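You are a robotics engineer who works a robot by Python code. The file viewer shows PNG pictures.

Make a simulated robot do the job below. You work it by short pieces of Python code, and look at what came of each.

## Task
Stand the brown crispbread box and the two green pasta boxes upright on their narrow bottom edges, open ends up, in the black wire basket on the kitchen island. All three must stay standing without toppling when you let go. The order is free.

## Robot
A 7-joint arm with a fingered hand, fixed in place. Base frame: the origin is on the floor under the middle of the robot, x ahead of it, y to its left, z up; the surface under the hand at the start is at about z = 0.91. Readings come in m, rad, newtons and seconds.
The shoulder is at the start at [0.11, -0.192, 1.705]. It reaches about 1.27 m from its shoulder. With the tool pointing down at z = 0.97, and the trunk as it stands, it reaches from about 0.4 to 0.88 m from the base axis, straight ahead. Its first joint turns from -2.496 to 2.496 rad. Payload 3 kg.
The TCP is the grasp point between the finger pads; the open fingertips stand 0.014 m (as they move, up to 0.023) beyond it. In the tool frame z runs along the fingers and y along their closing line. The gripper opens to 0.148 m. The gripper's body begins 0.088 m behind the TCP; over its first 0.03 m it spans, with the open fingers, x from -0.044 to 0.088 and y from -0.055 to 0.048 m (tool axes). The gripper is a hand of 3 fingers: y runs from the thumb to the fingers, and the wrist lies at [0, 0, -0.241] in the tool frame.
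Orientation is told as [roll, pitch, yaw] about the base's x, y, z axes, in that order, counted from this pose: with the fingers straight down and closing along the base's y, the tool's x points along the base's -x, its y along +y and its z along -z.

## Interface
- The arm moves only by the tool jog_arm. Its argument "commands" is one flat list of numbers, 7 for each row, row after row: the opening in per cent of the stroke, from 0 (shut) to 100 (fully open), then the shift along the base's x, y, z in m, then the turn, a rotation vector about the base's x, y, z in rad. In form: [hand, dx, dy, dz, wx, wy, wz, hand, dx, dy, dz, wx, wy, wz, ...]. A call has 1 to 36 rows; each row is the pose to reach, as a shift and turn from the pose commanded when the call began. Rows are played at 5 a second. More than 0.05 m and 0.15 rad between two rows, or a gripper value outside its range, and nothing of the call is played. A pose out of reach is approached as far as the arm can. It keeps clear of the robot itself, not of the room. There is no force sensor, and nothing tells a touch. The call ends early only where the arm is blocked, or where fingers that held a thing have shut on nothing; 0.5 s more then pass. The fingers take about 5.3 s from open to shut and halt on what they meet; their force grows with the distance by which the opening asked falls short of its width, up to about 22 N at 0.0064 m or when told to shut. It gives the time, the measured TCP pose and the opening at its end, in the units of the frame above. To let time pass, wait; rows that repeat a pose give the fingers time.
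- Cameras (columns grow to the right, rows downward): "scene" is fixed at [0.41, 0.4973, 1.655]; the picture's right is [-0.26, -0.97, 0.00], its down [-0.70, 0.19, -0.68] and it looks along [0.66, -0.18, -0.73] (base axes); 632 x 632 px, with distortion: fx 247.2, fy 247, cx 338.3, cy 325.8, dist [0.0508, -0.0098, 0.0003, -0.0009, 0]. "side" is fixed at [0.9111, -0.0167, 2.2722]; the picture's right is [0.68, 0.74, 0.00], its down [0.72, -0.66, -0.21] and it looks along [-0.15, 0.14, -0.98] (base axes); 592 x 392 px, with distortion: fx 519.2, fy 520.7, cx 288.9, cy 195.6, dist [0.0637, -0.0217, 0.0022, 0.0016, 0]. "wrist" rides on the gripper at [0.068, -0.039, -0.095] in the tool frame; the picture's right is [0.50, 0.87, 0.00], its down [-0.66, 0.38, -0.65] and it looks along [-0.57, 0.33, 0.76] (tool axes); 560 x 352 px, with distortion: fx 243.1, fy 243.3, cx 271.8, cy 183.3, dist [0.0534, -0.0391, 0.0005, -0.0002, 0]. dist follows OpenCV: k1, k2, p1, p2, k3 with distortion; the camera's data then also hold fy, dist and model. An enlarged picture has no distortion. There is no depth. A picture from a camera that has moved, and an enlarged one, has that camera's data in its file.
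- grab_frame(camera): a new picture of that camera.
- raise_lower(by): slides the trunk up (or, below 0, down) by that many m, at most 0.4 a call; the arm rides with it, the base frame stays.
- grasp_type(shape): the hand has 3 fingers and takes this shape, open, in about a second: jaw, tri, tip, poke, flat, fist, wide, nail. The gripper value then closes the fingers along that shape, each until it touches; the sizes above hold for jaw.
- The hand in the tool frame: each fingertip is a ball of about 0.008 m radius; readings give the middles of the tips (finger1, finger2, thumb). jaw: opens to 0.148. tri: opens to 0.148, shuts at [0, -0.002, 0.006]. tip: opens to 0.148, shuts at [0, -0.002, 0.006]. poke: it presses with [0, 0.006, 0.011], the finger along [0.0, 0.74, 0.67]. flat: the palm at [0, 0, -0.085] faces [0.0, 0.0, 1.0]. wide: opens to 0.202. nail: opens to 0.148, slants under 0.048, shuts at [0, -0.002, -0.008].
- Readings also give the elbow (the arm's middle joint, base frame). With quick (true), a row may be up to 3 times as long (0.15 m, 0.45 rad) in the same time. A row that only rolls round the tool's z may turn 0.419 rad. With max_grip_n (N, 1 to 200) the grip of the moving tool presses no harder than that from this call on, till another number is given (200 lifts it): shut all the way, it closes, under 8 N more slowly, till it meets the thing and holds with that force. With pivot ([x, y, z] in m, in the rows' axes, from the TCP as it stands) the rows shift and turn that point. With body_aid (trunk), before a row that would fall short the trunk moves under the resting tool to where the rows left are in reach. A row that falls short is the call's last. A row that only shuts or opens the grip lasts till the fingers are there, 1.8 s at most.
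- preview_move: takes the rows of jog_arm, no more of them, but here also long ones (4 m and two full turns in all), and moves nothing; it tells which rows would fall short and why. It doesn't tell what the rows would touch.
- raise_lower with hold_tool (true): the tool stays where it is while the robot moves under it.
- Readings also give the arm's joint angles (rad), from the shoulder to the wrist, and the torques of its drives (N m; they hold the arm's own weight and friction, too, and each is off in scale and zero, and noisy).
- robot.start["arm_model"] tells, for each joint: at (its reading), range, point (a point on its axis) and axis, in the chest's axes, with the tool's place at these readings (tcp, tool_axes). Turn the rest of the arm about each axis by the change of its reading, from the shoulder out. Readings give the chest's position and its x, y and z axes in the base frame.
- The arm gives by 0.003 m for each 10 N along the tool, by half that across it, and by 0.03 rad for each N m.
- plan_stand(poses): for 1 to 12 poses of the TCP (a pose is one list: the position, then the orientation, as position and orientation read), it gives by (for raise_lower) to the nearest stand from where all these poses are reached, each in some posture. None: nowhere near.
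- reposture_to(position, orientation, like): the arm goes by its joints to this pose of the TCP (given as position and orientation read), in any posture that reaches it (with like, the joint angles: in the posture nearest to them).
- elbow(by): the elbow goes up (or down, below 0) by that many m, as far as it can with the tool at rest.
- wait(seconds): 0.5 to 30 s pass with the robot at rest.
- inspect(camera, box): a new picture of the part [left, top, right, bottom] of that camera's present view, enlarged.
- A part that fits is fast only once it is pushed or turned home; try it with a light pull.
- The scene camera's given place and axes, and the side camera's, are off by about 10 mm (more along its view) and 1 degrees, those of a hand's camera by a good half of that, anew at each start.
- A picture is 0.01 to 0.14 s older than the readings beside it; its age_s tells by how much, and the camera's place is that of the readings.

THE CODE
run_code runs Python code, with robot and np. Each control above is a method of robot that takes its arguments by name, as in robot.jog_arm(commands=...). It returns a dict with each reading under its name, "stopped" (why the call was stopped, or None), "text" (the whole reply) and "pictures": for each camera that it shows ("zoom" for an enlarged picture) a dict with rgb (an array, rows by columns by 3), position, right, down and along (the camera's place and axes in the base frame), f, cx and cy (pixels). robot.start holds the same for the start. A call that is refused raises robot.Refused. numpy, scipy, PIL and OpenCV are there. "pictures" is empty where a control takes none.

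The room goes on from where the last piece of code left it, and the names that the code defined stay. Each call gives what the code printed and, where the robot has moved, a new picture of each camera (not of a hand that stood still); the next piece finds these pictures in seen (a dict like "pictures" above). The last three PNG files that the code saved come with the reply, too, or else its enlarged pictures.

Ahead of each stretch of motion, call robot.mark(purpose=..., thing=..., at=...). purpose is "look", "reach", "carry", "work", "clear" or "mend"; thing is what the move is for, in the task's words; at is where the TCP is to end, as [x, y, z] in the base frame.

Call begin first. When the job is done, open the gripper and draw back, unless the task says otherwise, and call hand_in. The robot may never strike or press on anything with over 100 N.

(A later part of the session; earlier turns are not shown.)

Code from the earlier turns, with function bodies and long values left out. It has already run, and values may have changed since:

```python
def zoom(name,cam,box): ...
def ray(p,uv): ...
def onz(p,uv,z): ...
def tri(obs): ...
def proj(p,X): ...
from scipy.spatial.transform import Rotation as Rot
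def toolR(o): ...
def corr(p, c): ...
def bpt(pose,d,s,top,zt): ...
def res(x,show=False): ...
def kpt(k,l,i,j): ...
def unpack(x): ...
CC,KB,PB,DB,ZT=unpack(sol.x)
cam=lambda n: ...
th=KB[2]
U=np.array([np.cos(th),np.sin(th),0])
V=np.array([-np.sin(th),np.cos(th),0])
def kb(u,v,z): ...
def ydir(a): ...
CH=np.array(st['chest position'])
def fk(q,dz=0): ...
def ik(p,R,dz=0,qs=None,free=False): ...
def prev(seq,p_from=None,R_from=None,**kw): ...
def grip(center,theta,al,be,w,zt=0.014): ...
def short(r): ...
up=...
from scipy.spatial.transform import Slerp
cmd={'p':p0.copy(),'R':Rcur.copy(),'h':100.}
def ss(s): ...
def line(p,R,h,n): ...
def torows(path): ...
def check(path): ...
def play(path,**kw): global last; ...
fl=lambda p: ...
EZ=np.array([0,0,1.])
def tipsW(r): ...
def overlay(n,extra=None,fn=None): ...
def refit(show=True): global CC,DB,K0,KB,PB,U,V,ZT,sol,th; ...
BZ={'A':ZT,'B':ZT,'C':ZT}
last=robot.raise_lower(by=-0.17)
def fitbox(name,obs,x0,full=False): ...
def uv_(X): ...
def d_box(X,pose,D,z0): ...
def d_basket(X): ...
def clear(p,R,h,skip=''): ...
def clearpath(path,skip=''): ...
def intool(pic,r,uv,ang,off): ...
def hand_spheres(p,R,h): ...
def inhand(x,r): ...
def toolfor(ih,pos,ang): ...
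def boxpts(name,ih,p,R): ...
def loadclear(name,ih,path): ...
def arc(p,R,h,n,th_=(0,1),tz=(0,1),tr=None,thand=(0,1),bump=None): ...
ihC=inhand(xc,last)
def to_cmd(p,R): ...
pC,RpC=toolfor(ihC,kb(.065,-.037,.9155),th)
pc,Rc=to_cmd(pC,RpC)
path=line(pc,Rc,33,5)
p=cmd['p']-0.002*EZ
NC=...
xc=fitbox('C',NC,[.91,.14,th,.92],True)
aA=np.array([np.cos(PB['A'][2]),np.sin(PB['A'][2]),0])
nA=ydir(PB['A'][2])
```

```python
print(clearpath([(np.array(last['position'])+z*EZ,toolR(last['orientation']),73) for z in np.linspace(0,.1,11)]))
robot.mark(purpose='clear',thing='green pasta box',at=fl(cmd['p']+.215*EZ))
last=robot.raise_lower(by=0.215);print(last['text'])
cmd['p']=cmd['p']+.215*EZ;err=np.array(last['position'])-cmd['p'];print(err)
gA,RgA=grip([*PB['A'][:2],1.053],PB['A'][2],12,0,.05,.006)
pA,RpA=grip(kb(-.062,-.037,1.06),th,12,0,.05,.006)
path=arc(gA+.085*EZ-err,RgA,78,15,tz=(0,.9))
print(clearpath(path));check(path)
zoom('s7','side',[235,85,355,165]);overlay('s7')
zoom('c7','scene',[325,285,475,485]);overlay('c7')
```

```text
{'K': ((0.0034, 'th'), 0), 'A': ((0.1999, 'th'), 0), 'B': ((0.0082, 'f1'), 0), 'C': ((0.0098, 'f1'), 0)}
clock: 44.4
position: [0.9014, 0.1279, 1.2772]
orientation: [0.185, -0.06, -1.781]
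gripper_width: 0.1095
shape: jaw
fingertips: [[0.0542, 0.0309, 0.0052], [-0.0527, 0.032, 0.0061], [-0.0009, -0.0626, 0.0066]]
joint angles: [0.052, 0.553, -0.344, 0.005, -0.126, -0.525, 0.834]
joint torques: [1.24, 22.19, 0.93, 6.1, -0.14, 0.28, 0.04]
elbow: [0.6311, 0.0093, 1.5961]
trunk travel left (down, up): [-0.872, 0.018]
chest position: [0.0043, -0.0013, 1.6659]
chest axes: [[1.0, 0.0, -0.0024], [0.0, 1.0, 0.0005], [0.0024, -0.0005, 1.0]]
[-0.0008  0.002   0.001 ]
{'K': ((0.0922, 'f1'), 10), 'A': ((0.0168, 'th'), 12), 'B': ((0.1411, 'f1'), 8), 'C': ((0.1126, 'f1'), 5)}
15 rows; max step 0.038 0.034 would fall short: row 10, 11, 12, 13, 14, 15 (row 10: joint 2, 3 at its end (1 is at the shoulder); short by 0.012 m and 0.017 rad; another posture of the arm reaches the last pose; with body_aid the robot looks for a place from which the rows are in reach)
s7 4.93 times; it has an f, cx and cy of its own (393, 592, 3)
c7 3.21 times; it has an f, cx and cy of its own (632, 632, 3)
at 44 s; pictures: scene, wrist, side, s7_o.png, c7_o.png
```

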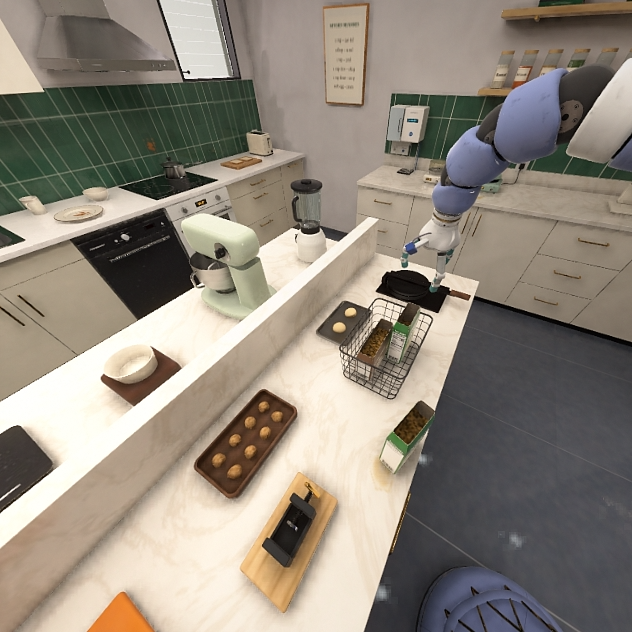

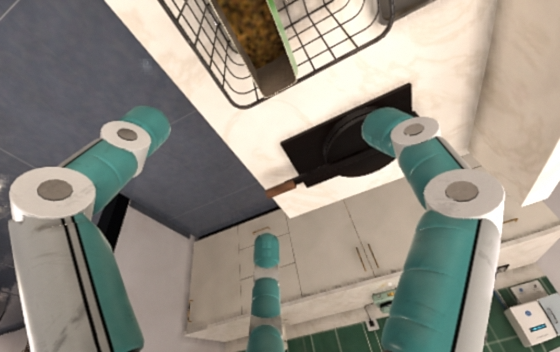

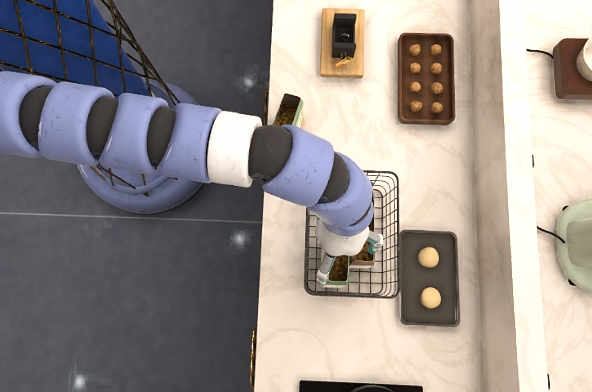

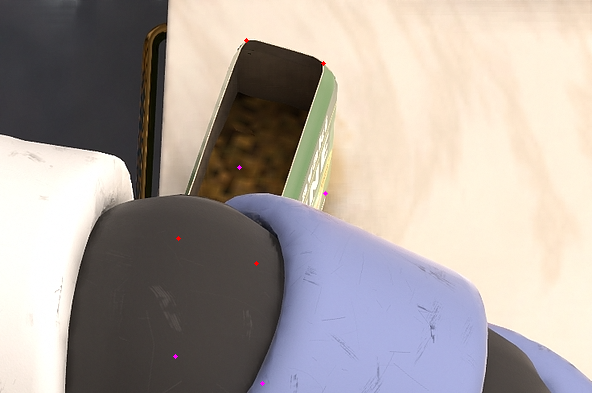

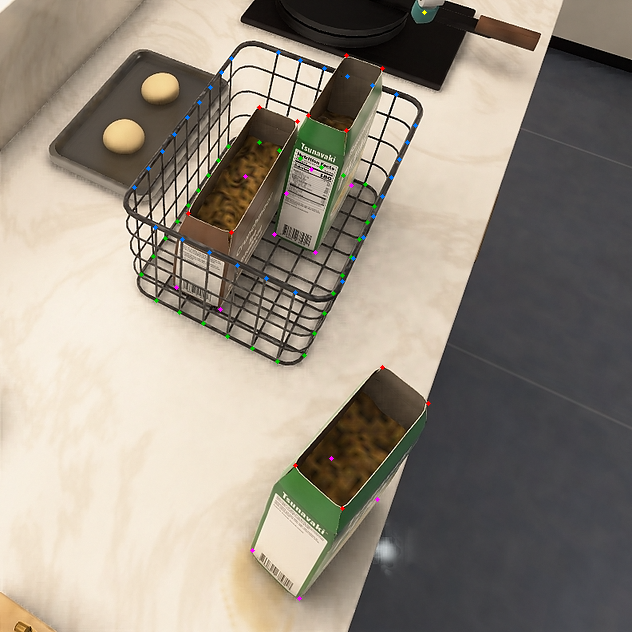

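```python
tgt=gA+.082*EZ-err
def tail(g,R): return [(g+.04*EZ,R),(g,R),(g+.04*EZ,R),(g+.08*EZ,R),(g+.1*EZ,R)]
print('long',prev([(tgt,RgA)]+tail(gA,RgA),cmd['p'],cmd['R'])['text'].split('\n')[0])
for tz in [(0,1),(0,.8),(0,.6),(0,.45)]:
  for bow in (0,.02,-.03):
    path=arc(tgt,RgA,78,15,tz=tz)
    path=[(p+bow*np.sin(np.pi*ss((i+1)/15))*V,R,h) for i,(p,R,h) in enumerate(path)]
    print(tz,bow,prev([(p,R) for p,R,h in path]+tail(gA,RgA),cmd['p'],cmd['R'])['text'].split('\n')[0][:200])
for qs in [[0,.55,-.6,.15,.1,-.6,1.5],[0,.6,-.5,-.15,.1,-.4,1.5]]:
    for p in (tgt,gA): print(ik(p,RgA,dz=.045,qs=np.array(qs)))
```

```text
long every row is in reach
(0, 1) 0 every row is in reach
(0, 1) 0.02 every row is in reach
(0, 1) -0.03 every row is in reach
(0, 0.8) 0 every row is in reach
(0, 0.8) 0.02 every row is in reach
(0, 0.8) -0.03 every row is in reach
(0, 0.6) 0 every row is in reach
(0, 0.6) 0.02 every row is in reach
(0, 0.6) -0.03 every row is in reach
(0, 0.45) 0 every row is in reach
(0, 0.45) 0.02 every row is in reach
(0, 0.45) -0.03 every row is in reach
(array([-0.03  ,  0.5577, -0.6215, -0.1157, -0.0578, -0.4285,  1.8198,  0.    ]), np.float64(2.446049887600079e-07), np.float64(1.5599072536742162e-06))
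(array([-0.1189,  0.4802, -0.5434, -0.1142, -0.2951, -0.4021,  1.872 ,  0.    ]), np.float64(3.9659200362269335e-07), np.float64(2.648588123809885e-06))
(array([-0.1433,  0.5761, -0.5568, -0.1547, -0.0158, -0.3875,  1.7843,  0.    ]), np.float64(2.4801011344963203e-07), np.float64(1.4941521066192738e-06))
(array([-0.2059,  0.498 , -0.4931, -0.1402, -0.2522, -0.3716,  1.8583,  0.    ]), np.float64(3.880371810831898e-07), np.float64(2.5841217286991956e-06))
at 44 s; pictures: scene, wrist, side
```

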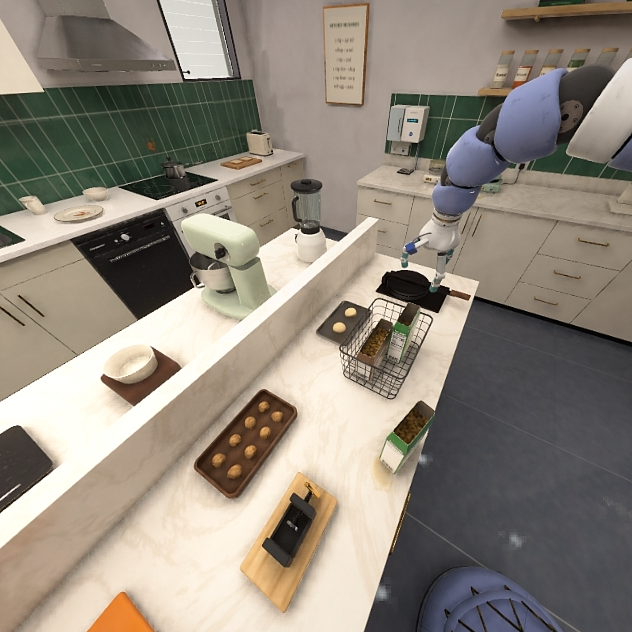

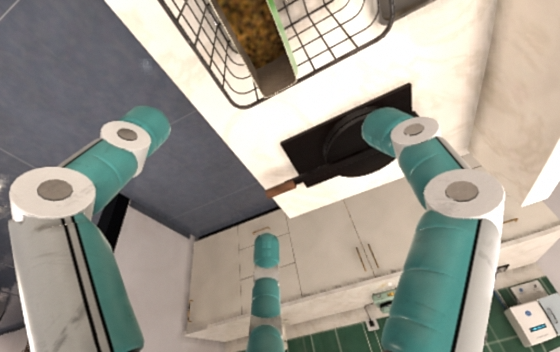

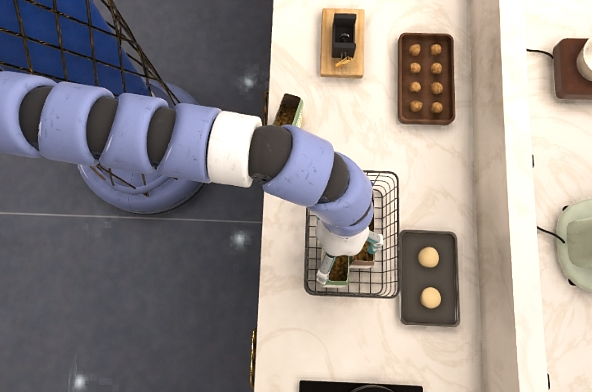

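```python
for hgt in (.078,.085,.092):
 for tz in [(0,1),(0,.9),(0,.75),(0,.6)]:
  o=[]
  for bow in (0,.02,-.02,-.04):
    path=arc(gA+hgt*EZ-err,RgA,78,15,tz=tz)
    path=[(p+bow*np.sin(np.pi*ss((i+1)/15))*V,R,h) for i,(p,R,h) in enumerate(path)]
    o.append(robot.preview_move(commands=torows(path))['text'].split('\n')[0][:26])
  print(hgt,tz,o)
```

```text
0.078 (0, 1) ['would fall short: row 10, ', 'would fall short: row 12, ', 'would fall short: row 7, 8', 'every row is in reach']
0.078 (0, 0.9) ['would fall short: row 11, ', 'would fall short: row 13, ', 'would fall short: row 8, 9', 'every row is in reach']
0.078 (0, 0.75) ['would fall short: row 12, ', 'would fall short: row 13, ', 'would fall short: row 9, 1', 'would fall short: row 7, 8']
0.078 (0, 0.6) ['would fall short: row 12, ', 'would fall short: row 13, ', 'would fall short: row 10, ', 'would fall short: row 8, 9']
0.085 (0, 1) ['would fall short: row 9, 1', 'would fall short: row 12, ', 'would fall short: row 7, 8', 'every row is in reach']
0.085 (0, 0.9) ['would fall short: row 10, ', 'would fall short: row 12, ', 'would fall short: row 8, 9', 'every row is in reach']
0.085 (0, 0.75) ['would fall short: row 12, ', 'would fall short: row 13, ', 'would fall short: row 8, 9', 'would fall short: row 7, 8']
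0.085 (0, 0.6) ['would fall short: row 12, ', 'would fall short: row 13, ', 'would fall short: row 10, ', 'would fall short: row 7, 8']
0.092 (0, 1) ['would fall short: row 9, 1', 'would fall short: row 11, ', 'would fall short: row 7, 8', 'every row is in reach']
0.092 (0, 0.9) ['would fall short: row 10, ', 'would fall short: row 12, ', 'would fall short: row 8, 9', 'every row is in reach']
0.092 (0, 0.75) ['would fall short: row 11, ', 'would fall short: row 12, ', 'would fall short: row 8, 9', 'would fall short: row 7, 8']
0.092 (0, 0.6) ['would fall short: row 11, ', 'would fall short: row 12, ', 'would fall short: row 9, 1', 'would fall short: row 7, 8']
at 44 s; pictures: scene, wrist, side
```

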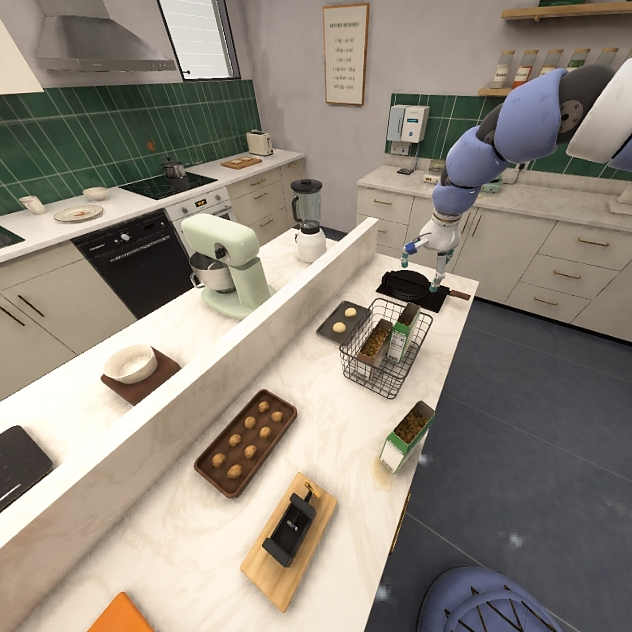

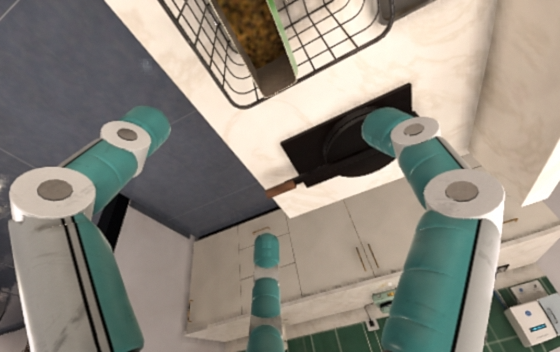

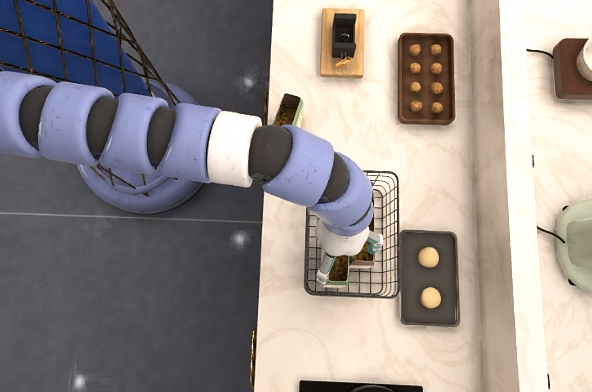

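```python
base=arc(gA+.085*EZ-err,RgA,78,15,tz=(0,.9))
pv=lambda path:robot.preview_move(commands=torows(path))['text'].split('\n')[0][:140]
print('h100',pv([(p,R,100) for p,R,h in base]))
print('+desc',pv(base+[(gA+.04*EZ,RgA,72),(gA,RgA,68)]))
print('+desc+lift',pv(base+[(p,R,70) for p,R in tail(gA,RgA)]))
qn=np.array(last['joint angles']);dzt=last['chest position'][2]-CH[2]
print(fk(qn,dzt)[0],last['position'])
q1,e1,e2=ik(gA+.09*EZ,RgA,dz=dzt,qs=np.array([-.1,.58,-.5,-.15,-.1,-.4,1.7]));print(q1,e1,e2)
pp=[(*fk(qn+(q1[:7]-qn)*s,dzt),73) for s in np.linspace(0,1,15)]
for w in pp: print(w[0],clear(*w))
```

```text
h100 every row is in reach
+desc would fall short: row 10, 11, 12, 13, 14, 15 (row 10: joint 2, 3 at its end (1 is at the shoulder); short by 0.012 m and 0.017 rad; another 
+desc+lift would fall short: row 10, 11, 12, 13, 14, 15, 19, 20 (row 10: joint 2, 3 at its end (1 is at the shoulder); short by 0.012 m and 0.017 rad; 
[0.9038 0.1282 1.2682] [0.9014, 0.1279, 1.2772]
[-0.1415  0.5845 -0.5611 -0.1547  0.01   -0.3912  1.7759  0.    ] 1.1693779860751631e-07 2.897083757220906e-07
[0.9038 0.1282 1.2682] {'K': (0.1844, 'th'), 'A': (0.2653, 'th'), 'B': (0.2143, 'f1'), 'C': (0.1368, 'th')}
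[0.8835 0.151  1.2587] {'K': (0.1758, 'th'), 'A': (0.2369, 'th'), 'B': (0.2048, 'f1'), 'C': (0.1292, 'th')}
[0.8621 0.172  1.2493] {'K': (0.167, 'th'), 'A': (0.209, 'th'), 'B': (0.1953, 'f1'), 'C': (0.1287, 'th')}
[0.8398 0.1912 1.24  ] {'K': (0.158, 'th'), 'A': (0.1822, 'th'), 'B': (0.1858, 'f1'), 'C': (0.1259, 'f1')}
[0.8167 0.2085 1.2307] {'K': (0.1487, 'th'), 'A': (0.1567, 'th'), 'B': (0.1763, 'f1'), 'C': (0.1202, 'f2')}
[0.7931 0.2239 1.2215] {'K': (0.139, 'th'), 'A': (0.1329, 'th'), 'B': (0.1669, 'f1'), 'C': (0.1173, 'f2')}
[0.769  0.2374 1.2125] {'K': (0.1302, 'th'), 'A': (0.1116, 'th'), 'B': (0.1577, 'f1'), 'C': (0.1219, 'f2')}
[0.7446 0.249  1.2036] {'K': (0.127, 'th'), 'A': (0.0937, 'th'), 'B': (0.1495, 'f1'), 'C': (0.1331, 'f2')}
[0.7201 0.2586 1.195 ] {'K': (0.1227, 'f1'), 'A': (0.0784, 'th'), 'B': (0.1454, 'f1'), 'C': (0.149, 'f2')}
[0.6956 0.2662 1.1865] {'K': (0.1156, 'f1'), 'A': (0.0642, 'th'), 'B': (0.1458, 'f1'), 'C': (0.168, 'f2')}
[0.6712 0.2719 1.1784] {'K': (0.1121, 'f1'), 'A': (0.0524, 'th'), 'B': (0.1505, 'f1'), 'C': (0.1888, 'f2')}
[0.6471 0.2757 1.1705] {'K': (0.1118, 'f1'), 'A': (0.044, 'th'), 'B': (0.1587, 'f1'), 'C': (0.2106, 'f2')}
[0.6235 0.2777 1.1629] {'K': (0.114, 'f1'), 'A': (0.0361, 'th'), 'B': (0.1697, 'f1'), 'C': (0.2273, 'f1')}
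[0.6005 0.2779 1.1557] {'K': (0.1184, 'f1'), 'A': (0.0284, 'th'), 'B': (0.1827, 'f1'), 'C': (0.2422, 'f1')}
[0.5781 0.2764 1.1489] {'K': (0.1256, 'f1'), 'A': (0.0255, 'th'), 'B': (0.197, 'f1'), 'C': (0.2569, 'f1')}
at 44 s; pictures: scene, wrist, side
```

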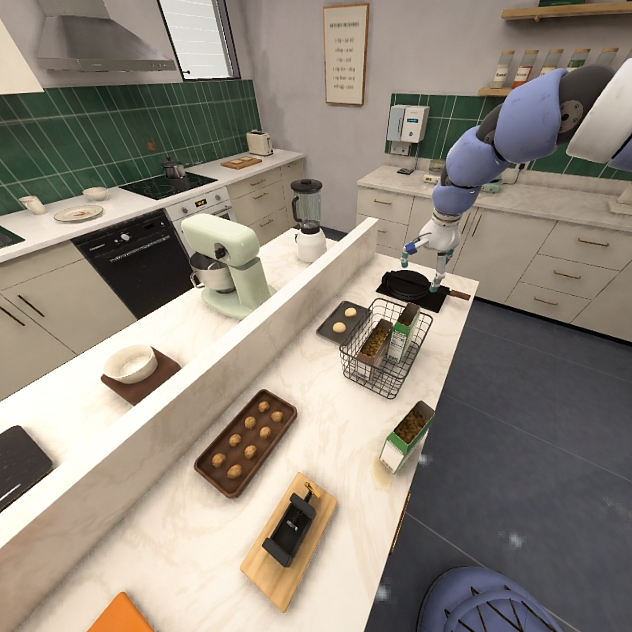

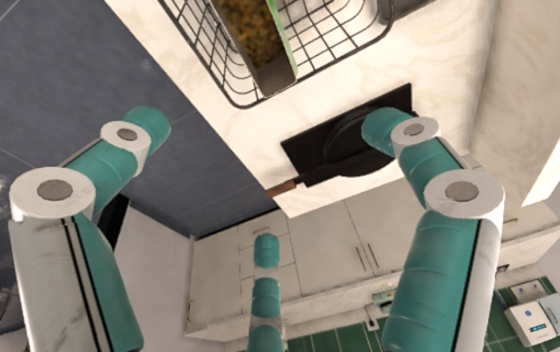

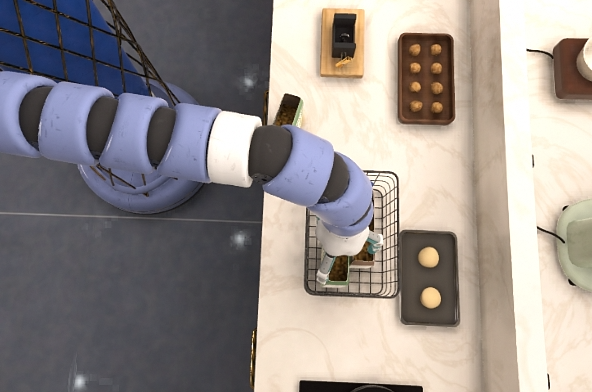

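```python
for h in (33,72,78,85,90,95,100): print(h,pv([(p,R,h) for p,R,_ in base]))
print('ramp100',pv(arc(gA+.085*EZ-err,RgA,100,15,tz=(0,.9))))
for h in (33,72,100):
    print(h,'long',pv([(gA+.085*EZ,RgA,h),(gA,RgA,h),(gA+.08*EZ,RgA,h),(pA+up,RpA,h),(pA,RpA,h),(pA+.005*V,RpA,h)]))
```

```text
33 every row is in reach
72 every row is in reach
78 every row is in reach
85 every row is in reach
90 every row is in reach
95 every row is in reach
100 every row is in reach
ramp100 would fall short: row 10, 11, 12, 13, 14, 15 (row 10: joint 2, 3 at its end (1 is at the shoulder); short by 0.012 m and 0.017 rad; another 
33 long every row is in reach
72 long every row is in reach
100 long every row is in reach
at 44 s; pictures: scene, wrist, side
```

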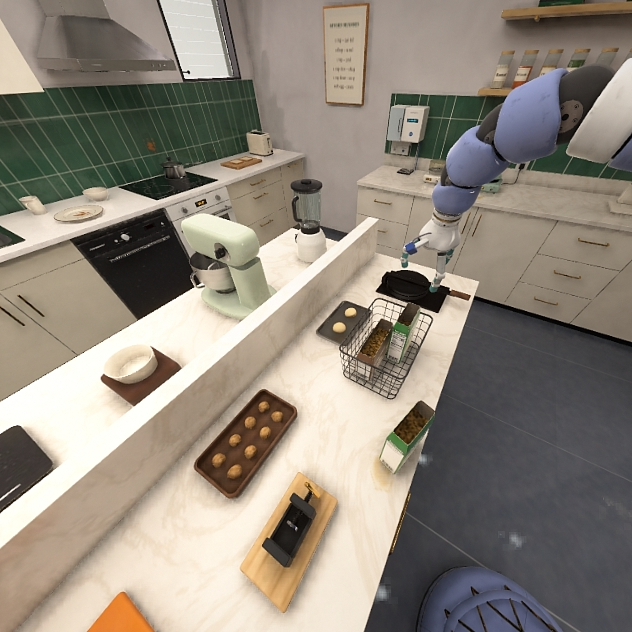

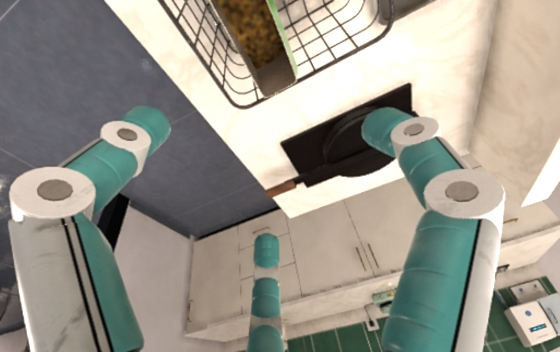

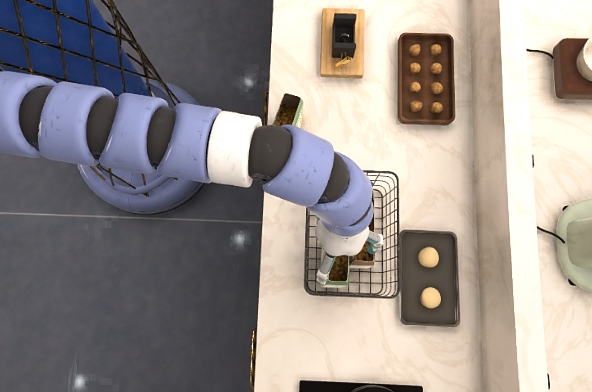

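```python
path=[(p,R,78) for p,R,_ in arc(gA+.088*EZ-err,RgA,78,15,tz=(0,.9))]
if check(path):
    robot.mark(purpose='reach',thing='green pasta box',at=fl(gA))
    play(path)
    zoom('s7','side',[235,85,355,165]);overlay('s7')
    zoom('c7','scene',[360,370,470,480]);overlay('c7')
    zoom('w7','wrist',[0,0,560,352]);overlay('w7')
```

```text
15 rows; max step 0.038 0.034 every row is in reach
clock: 50.0
position: [0.5781, 0.2747, 1.1473]
orientation: [0.179, -0.107, -2.117]
gripper_width: 0.1143
shape: jaw
fingertips: [[0.0569, 0.0333, 0.0065], [-0.0575, 0.0329, 0.0067], [-0.0004, -0.0662, 0.0061]]
joint angles: [-0.288, 0.232, -0.555, 0.288, -1.108, -0.688, 1.136]
joint torques: [1.7, 16.71, -7.07, 3.61, -0.22, 0.21, -0.02]
elbow: [0.3372, 0.1726, 1.3944]
joints allow a turn about the tool's z of: [1.745, -4.189]
trunk travel left (down, up): [-0.872, 0.018]
chest position: [0.0013, -0.0003, 1.6694]
chest axes: [[1.0, 0.0, -0.0012], [0.0, 1.0, -0.0001], [0.0012, 0.0001, 1.0]]
stopped: None err [-0.0008  0.0003  0.0015] [-0.0009  0.0041 -0.0018]
s7 4.93 times; it has an f, cx and cy of its own (393, 592, 3)
c7 5.82 times; it has an f, cx and cy of its own (632, 632, 3)
w7 0.90 times; it has an f, cx and cy of its own (350, 560, 3)
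at 50 s; pictures: scene, wrist, side, s7_o.png, c7_o.png, w7_o.png
```

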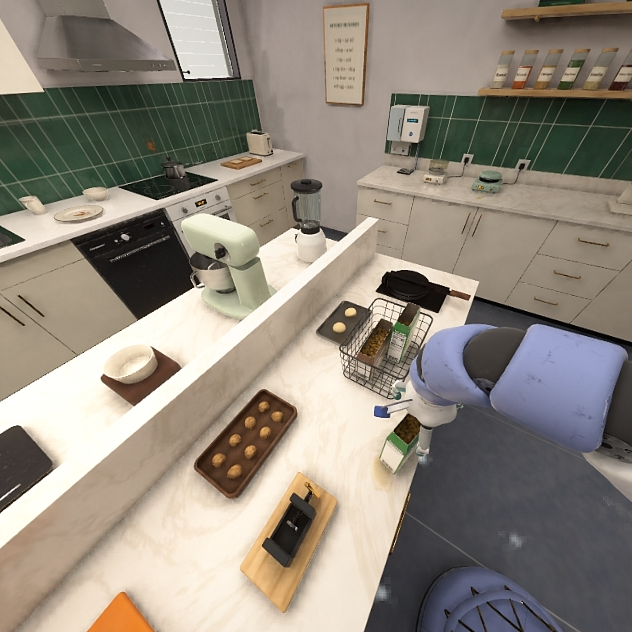

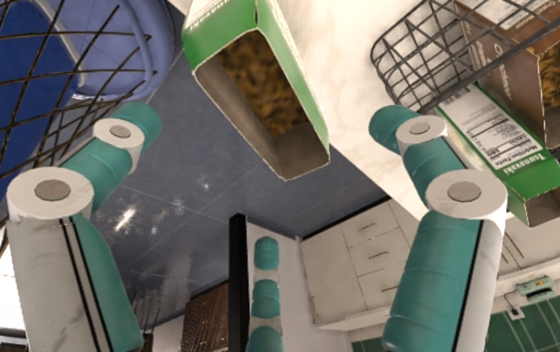

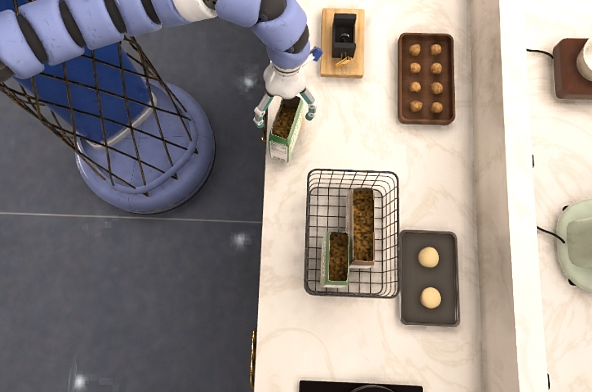

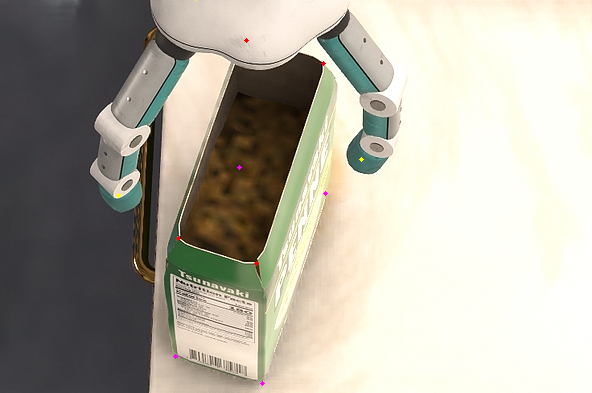

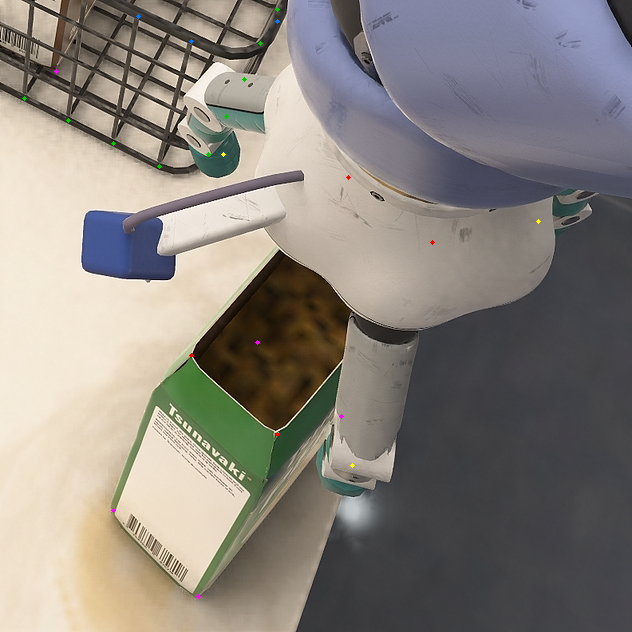

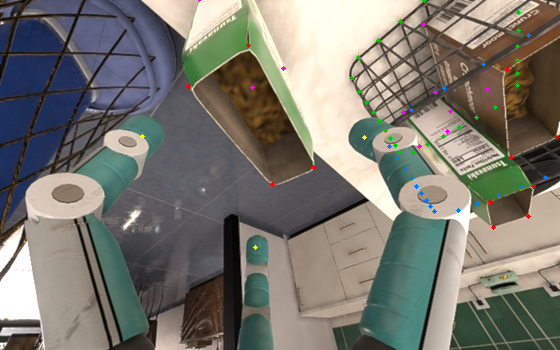

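```python
err=np.array(last['position'])-cmd['p']
path=[(p,R,70) for p,R,_ in arc(gA-err-.001*nA,RgA,70,6)]
print(clearpath([(p+err,R,h) for p,R,h in path]))
path.append((path[-1][0],RgA,33))
g=path[-1][0]
def liftA(g,R,n=10):
    sl=Slerp([0,1],Rot.from_matrix([R,RpA]))
    return [(g+.18*ss(i/n)*EZ+(.11*V+.025*U)*ss((i/n-.12)/.88),sl(ss((i/n-.12)/.88)).as_matrix(),33) for i in range(1,n+1)]
full=path+liftA(g,RgA)+[(pA+up,RpA,33),(pA+up/2,RpA,33),(pA,RpA,33),(pA+.004*V,RpA,33)]
t=pv(full);print(t)
if t.startswith('every') and check(path):
    robot.mark(purpose='reach',thing='green pasta box',at=fl(gA))
    play(path,max_grip_n=18)
    T=tipsW(last)-np.array([*PB['A'][:2],0]);print(np.c_[T@aA,T@nA,T[:,2]])
    zoom('s7','side',[235,85,355,165]);overlay('s7')
    zoom('c7','scene',[360,370,470,480]);overlay('c7')
```

```text
{'K': ((0.095, 'f1'), 5), 'A': ((0.0083, 'f2'), 3), 'B': ((0.1697, 'f1'), 5), 'C': ((0.2534, 'f1'), 2)}
every row is in reach
7 rows; max step 0.021 0.0 every row is in reach
clock: 53.5
position: [0.5764, 0.2752, 1.0587]
orientation: [0.179, -0.107, -2.119]
gripper_width: 0.0599
shape: jaw
fingertips: [[0.0414, 0.0241, 0.0064], [-0.0267, 0.01, 0.0032], [-0.0002, -0.0325, 0.004]]
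joint angles: [-0.271, 0.213, -0.503, 0.253, -0.997, -0.634, 1.229]
joint torques: [0.84, 19.6, -8.16, 6.46, -0.51, 1.19, 0.06]
elbow: [0.3439, 0.1617, 1.3456]
joints allow a turn about the tool's z of: [1.745, -4.363]
trunk travel left (down, up): [-0.872, 0.018]
chest position: [0.0014, -0.0002, 1.6694]
chest axes: [[1.0, 0.0, -0.0012], [0.0, 1.0, -0.0001], [0.0012, 0.0001, 1.0]]
stopped: None err [-0.0016 -0.0005  0.0013] [-0.0009  0.0041 -0.0038]
[[ 0.0007  0.0348  1.0523]
 [ 0.0211 -0.0313  1.0602]
 [-0.0277 -0.0294  1.0491]]
s7 4.93 times; it has an f, cx and cy of its own (393, 592, 3)
c7 5.82 times; it has an f, cx and cy of its own (632, 632, 3)
at 53 s; pictures: scene, wrist, side, s7_o.png, c7_o.png
```

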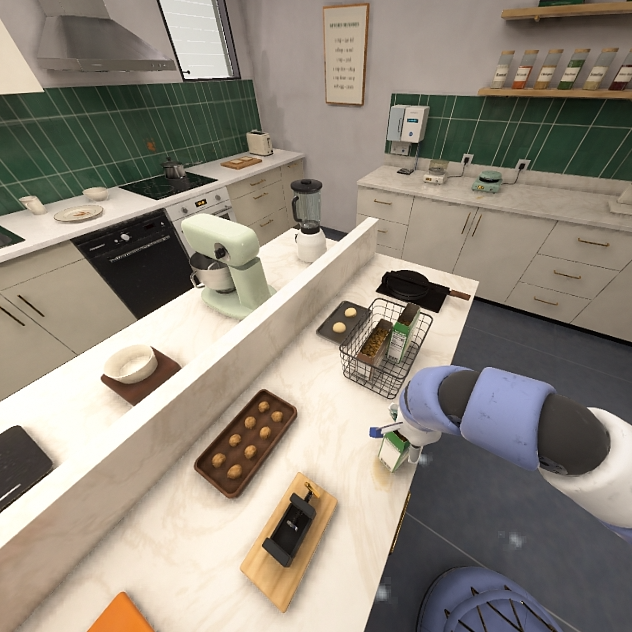

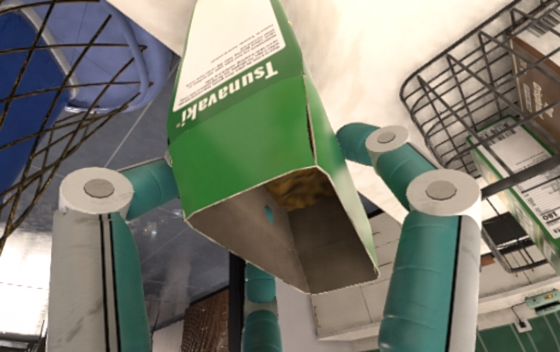

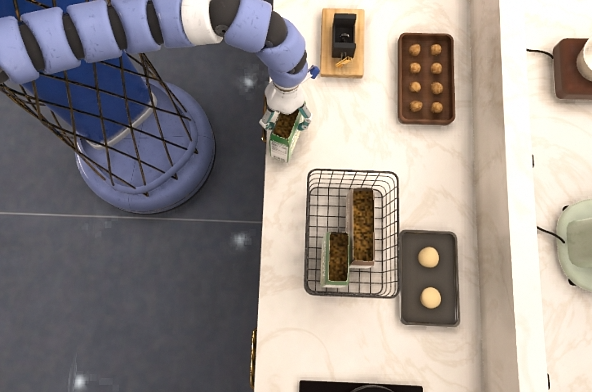

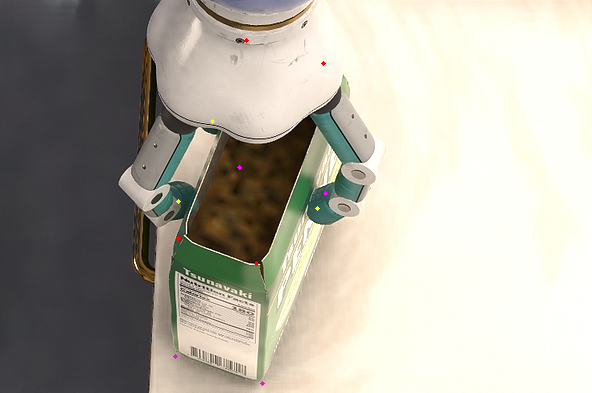

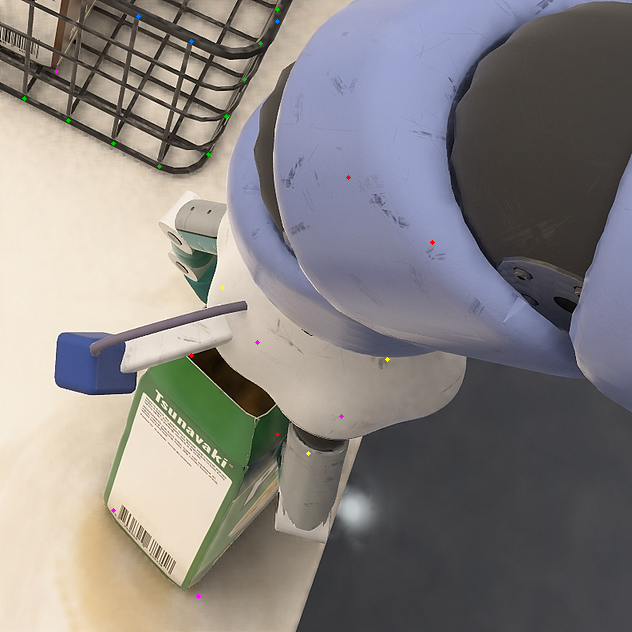

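```python
ihA=inhand([*PB['A'],ZT,0,0],last)
path=liftA(cmd['p'],cmd['R'],11)
print(loadclear('A',ihA,path),clearpath(path,'A'))
if check(path):
    robot.mark(purpose='carry',thing='green pasta box',at=fl(pA))
    play(path)
    zoom('s7','side',[255,75,405,175])
    zoom('c7','scene',[335,315,465,445])
    zoom('w7','wrist',[0,0,560,352])
```

```text
{'K': (0.0362, 7), 'B': (0.0883, 9), 'C': (0.1908, 10)} {'K': ((0.1026, 'f1'), 0), 'B': ((0.1823, 'f1'), 0), 'C': ((0.2434, 'f2'), 6)}
11 rows; max step 0.03 0.042 every row is in reach
clock: 56.9
position: [0.6714, 0.3357, 1.2389]
orientation: [0.18, -0.099, -1.843]
gripper_width: 0.0588
shape: jaw
fingertips: [[0.0449, 0.0222, 0.0066], [-0.0229, 0.0078, 0.0016], [0.0, -0.0309, 0.0042]]
joint angles: [-0.127, 0.436, -0.504, 0.117, -0.447, -0.644, 1.241]
joint torques: [1.16, 27.71, -3.92, 13.15, -0.83, 1.27, 0.12]
elbow: [0.4819, 0.154, 1.518]
joints allow a turn about the tool's z of: [1.92, -4.363]
trunk travel left (down, up): [-0.872, 0.018]
chest position: [0.003, 0.0009, 1.6691]
chest axes: [[1.0, 0.0, -0.0021], [0.0, 1.0, -0.0003], [0.0021, 0.0003, 1.0]]
stopped: None err [-0.0021 -0.      0.0015] [ 0.0055  0.0006 -0.0004]
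s7 3.94 times; it has an f, cx and cy of its own (393, 592, 3)
c7 4.91 times; it has an f, cx and cy of its own (632, 632, 3)
w7 0.90 times; it has an f, cx and cy of its own (350, 560, 3)
at 57 s; pictures: scene, wrist, side, 290_zoom.png, 291_zoom.png, 292_zoom.png
```

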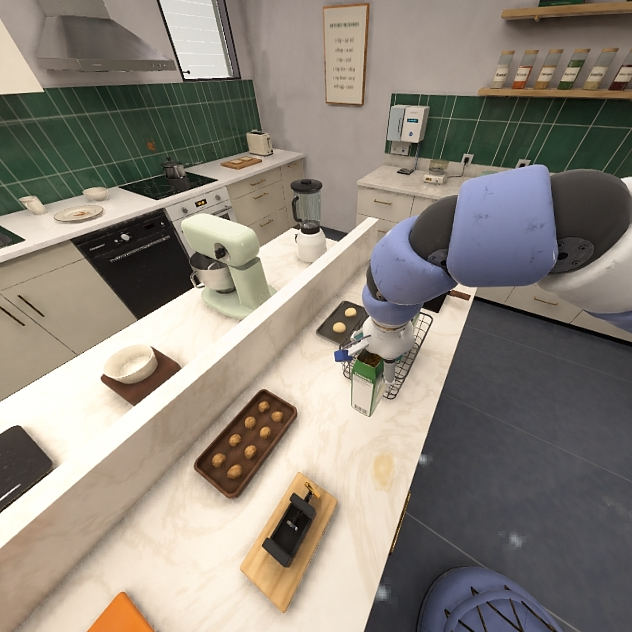

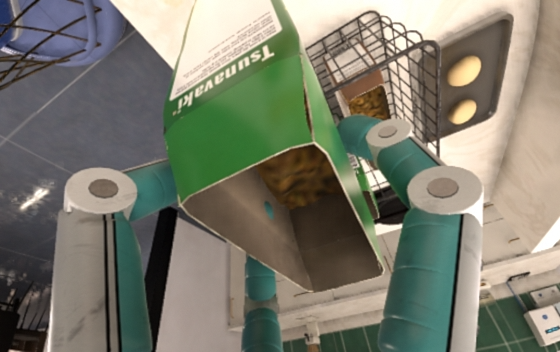

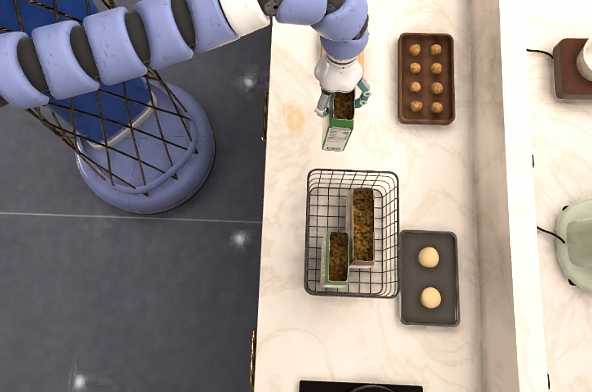

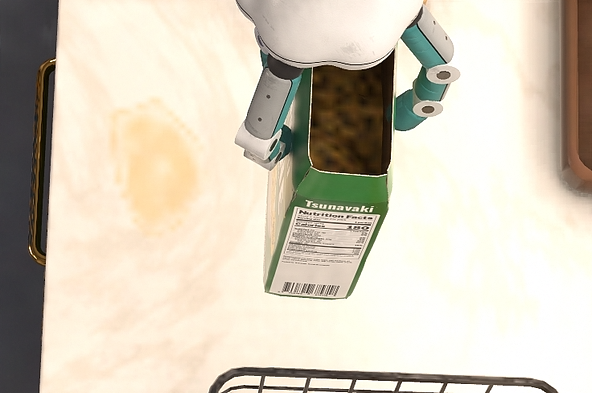

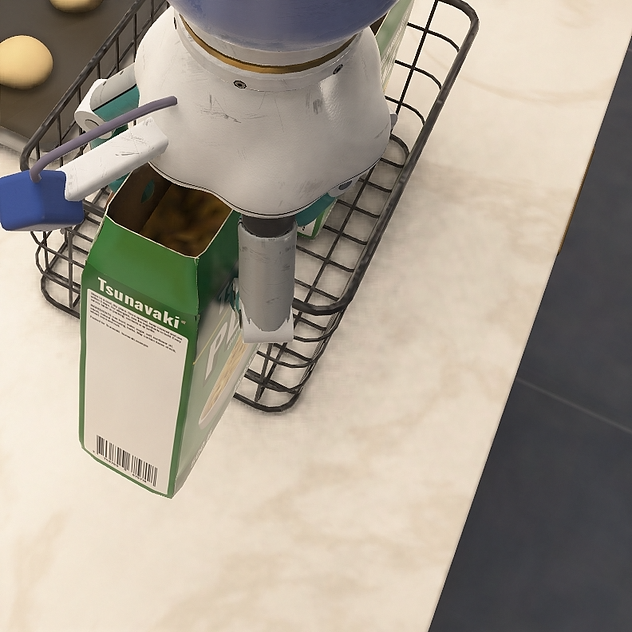

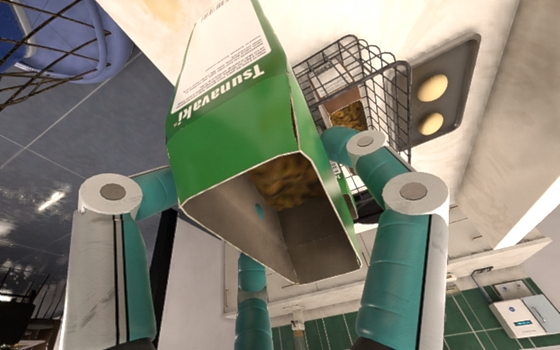

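```python
NA=[('A3',1,'s7',(310,168)),('A4',1,'s7',(388,175)),('A3',0,'s7',(264,293)),('A4',0,'s7',(349,299)),
('A1',1,'c7',(105,213)),('A2',1,'c7',(197,259)),('A1',0,'c7',(80,447)),('A2',0,'c7',(171,499)),
('A1',1,'w7',(301,150)),('A2',1,'w7',(178,209)),('A3',1,'w7',(298,285)),('A4',1,'w7',(362,267))]
xa=fitbox('A',NA,[.68,.34,th,1.09],True);print(xa,np.degrees(xa[[2,4,5]]),uv_([xa[0],xa[1],xa[3]]))
ihA=inhand(xa,last)
pA,RpA=toolfor(ihA,kb(-.0625,-.039,.9155),th+.008);print(pA,uv_(pA),RpA[:,2]@U,RpA[:,2]@V)
pc,Rc=to_cmd(pA,RpA)
path=arc(pc+0.135*EZ,Rc,33,13,th_=(0,.8),tz=(.68,1))
lc=loadclear('A',ihA,[(p+pA-pc,RpA@Rc.T@R,h) for p,R,h in path]);print(lc,clearpath(path,'A'))
t=pv(path+[(pc,Rc,33),(pc+.004*V,Rc,33)]);print(t)
if min(v[0] for v in lc.values())>.009 and t.startswith('every') and check(path):
    robot.mark(purpose='carry',thing='green pasta box',at=fl(pA))
    play(path)
    zoom('s7','side',[270,165,420,265])
    zoom('c7','scene',[340,280,460,400])
    zoom('w7','wrist',[0,0,560,352])
```

```text
res px [-0.  1. -1. -0.  1. -1.  0. -1.  1.  0.  2. -1.  0. -1.  1. -0.  4. -1. -2. -1.  1. -1.  0.  0.]
[ 0.6833  0.3476 -0.815   1.0911 -0.0179 -0.0122] [-46.6968  -1.0256  -0.6989] [-0.2428 -0.0512  1.0911]
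[0.8074 0.2132 1.063 ] [-0.06   -0.0584  1.063 ] 0.19134762503700325 0.028309047664485658
{'K': (0.0234, 12), 'B': (0.0167, 12), 'C': (0.0131, 10)} {'K': ((0.1214, 'th'), 12), 'B': ((0.1425, 'f1'), 12), 'C': ((0.0885, 'f2'), 12)}
every row is in reach
13 rows; max step 0.026 0.006 every row is in reach
clock: 61.0
position: [0.8089, 0.2146, 1.1993]
orientation: [0.182, -0.084, -1.81]
gripper_width: 0.0583
shape: jaw
fingertips: [[0.0442, 0.0232, 0.0065], [-0.0223, 0.0089, 0.0035], [0.0002, -0.0302, 0.0045]]
joint angles: [0.042, 0.525, -0.443, -0.016, -0.199, -0.499, 1.089]
joint torques: [0.88, 29.86, 0.86, 14.84, -0.57, 1.53, 0.09]
elbow: [0.5806, 0.0689, 1.5522]
joints allow a turn about the tool's z of: [2.094, -4.014]
trunk travel left (down, up): [-0.872, 0.018]
chest position: [0.0032, 0.0001, 1.6683]
chest axes: [[1.0, 0.0, -0.0026], [0.0, 1.0, 0.0001], [0.0026, -0.0001, 1.0]]
stopped: None err [-0.0006  0.0014  0.0028] [-0.0017 -0.0008 -0.0042]
s7 3.94 times; it has an f, cx and cy of its own (393, 592, 3)
c7 5.28 times; it has an f, cx and cy of its own (632, 632, 3)
w7 0.90 times; it has an f, cx and cy of its own (350, 560, 3)
at 61 s; pictures: scene, wrist, side, 297_zoom.png, 298_zoom.png, 299_zoom.png
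```

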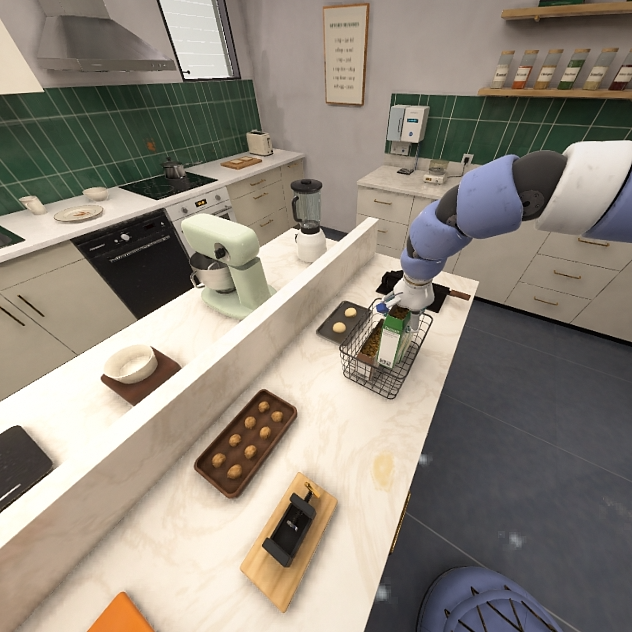

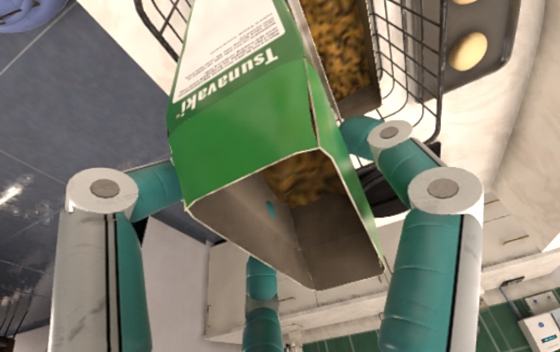

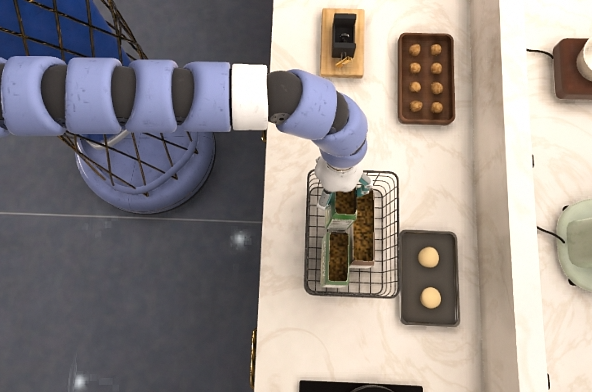

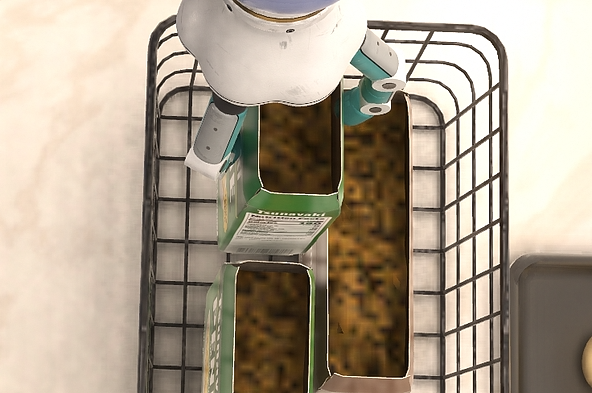

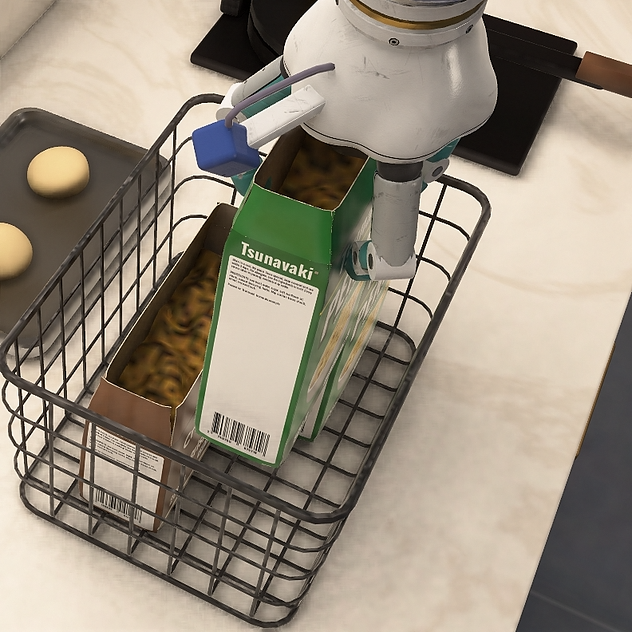

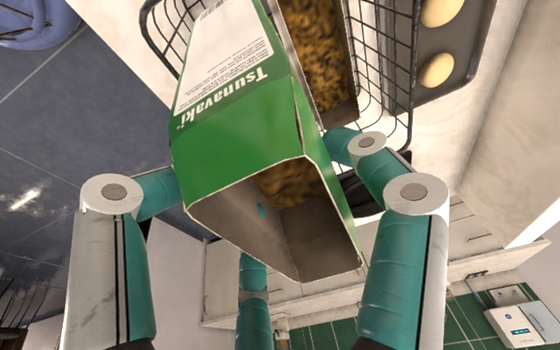

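```python
NA=[('A3',1,'s7',(261,191)),('A4',1,'s7',(339,194)),('A3',0,'s7',(220,251)),('A4',0,'s7',(302,254)),
('A1',1,'c7',(252,180)),('A2',1,'c7',(333,212)),('A1',0,'c7',(194,428)),('A2',0,'c7',(276,469)),
('A1',1,'w7',(305,154)),('A2',1,'w7',(184,211)),('A3',1,'w7',(301,283)),('A4',1,'w7',(361,266))]
xa=fitbox('A',NA,[.82,.23,th,1.05],True);print(xa,np.degrees(xa[[2,4,5]]),uv_([xa[0],xa[1],xa[3]]))
ihA=inhand(xa,last)
pA,RpA=toolfor(ihA,kb(-.0625,-.0365,.914),th+.004);print(pA,uv_(pA))
pc,Rc=to_cmd(pA,RpA);print(pc-cmd['p'])
path=arc(pc,Rc,33,10,th_=(0,.6))
true=[(p+pA-pc,RpA@Rc.T@R,h) for p,R,h in path]
lc=loadclear('A',ihA,true);print(lc,clearpath(true,'A'),clear(pA,RpA,70,'A'))
if min(v[0] for v in lc.values())>.007 and check(path):
    robot.mark(purpose='carry',thing='green pasta box',at=fl(pA))
    play(path)
    zoom('s7','side',[270,165,420,265])
    zoom('c7','scene',[340,290,450,400])
    zoom('w7','wrist',[0,0,560,352])
```

```text
res px [-0.  1. -1.  0. -1.  0.  2. -0.  2. -0.  2. -3. -1.  1.  1. -2.  4. -1. -4. -1. -1. -1.  1. -1.]
[ 0.8201  0.2295 -0.7796  1.0499 -0.0037  0.0095] [-44.6686  -0.2099   0.5457] [-0.0626 -0.0378  1.0499]
[0.8085 0.2161 1.0634] [-0.0613 -0.0556  1.0634]
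[-0.0004  0.0015 -0.1359]
{'K': (0.0129, 9), 'B': (0.0118, 5), 'C': (0.012, 0)} {'K': ((0.0128, 'th'), 9), 'B': ((0.0191, 'f1'), 9), 'C': ((0.0238, 'f2'), 7)} {'K': (0.004, 'th'), 'B': (0.0081, 'f1'), 'C': (0.0207, 'f2')}
10 rows; max step 0.02 0.003 every row is in reach
clock: 63.5
position: [0.8082, 0.2161, 1.0632]
orientation: [0.188, -0.083, -1.814]
gripper_width: 0.0593
shape: jaw
fingertips: [[0.0442, 0.0232, 0.0065], [-0.0223, 0.0089, 0.0035], [0.0002, -0.0302, 0.0045]]
joint angles: [-0.19, 0.454, -0.279, -0.012, -0.326, -0.438, 1.052]
joint torques: [0.96, 27.77, -1.87, 10.09, -0.49, 1.07, 0.08]
elbow: [0.5768, 0.0921, 1.4527]
joints allow a turn about the tool's z of: [2.094, -4.014]
trunk travel left (down, up): [-0.872, 0.018]
chest position: [0.0027, 0.0001, 1.6684]
chest axes: [[1.0, 0.0, -0.0023], [0.0, 1.0, 0.0001], [0.0023, -0.0001, 1.0]]
stopped: None err [-0.0009  0.0014  0.0026] [ 0.002   0.0025 -0.0052]
s7 3.94 times; it has an f, cx and cy of its own (393, 592, 3)
c7 5.76 times; it has an f, cx and cy of its own (632, 632, 3)
w7 0.90 times; it has an f, cx and cy of its own (350, 560, 3)
at 63 s; pictures: scene, wrist, side, 303_zoom.png, 304_zoom.png, 305_zoom.png
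```

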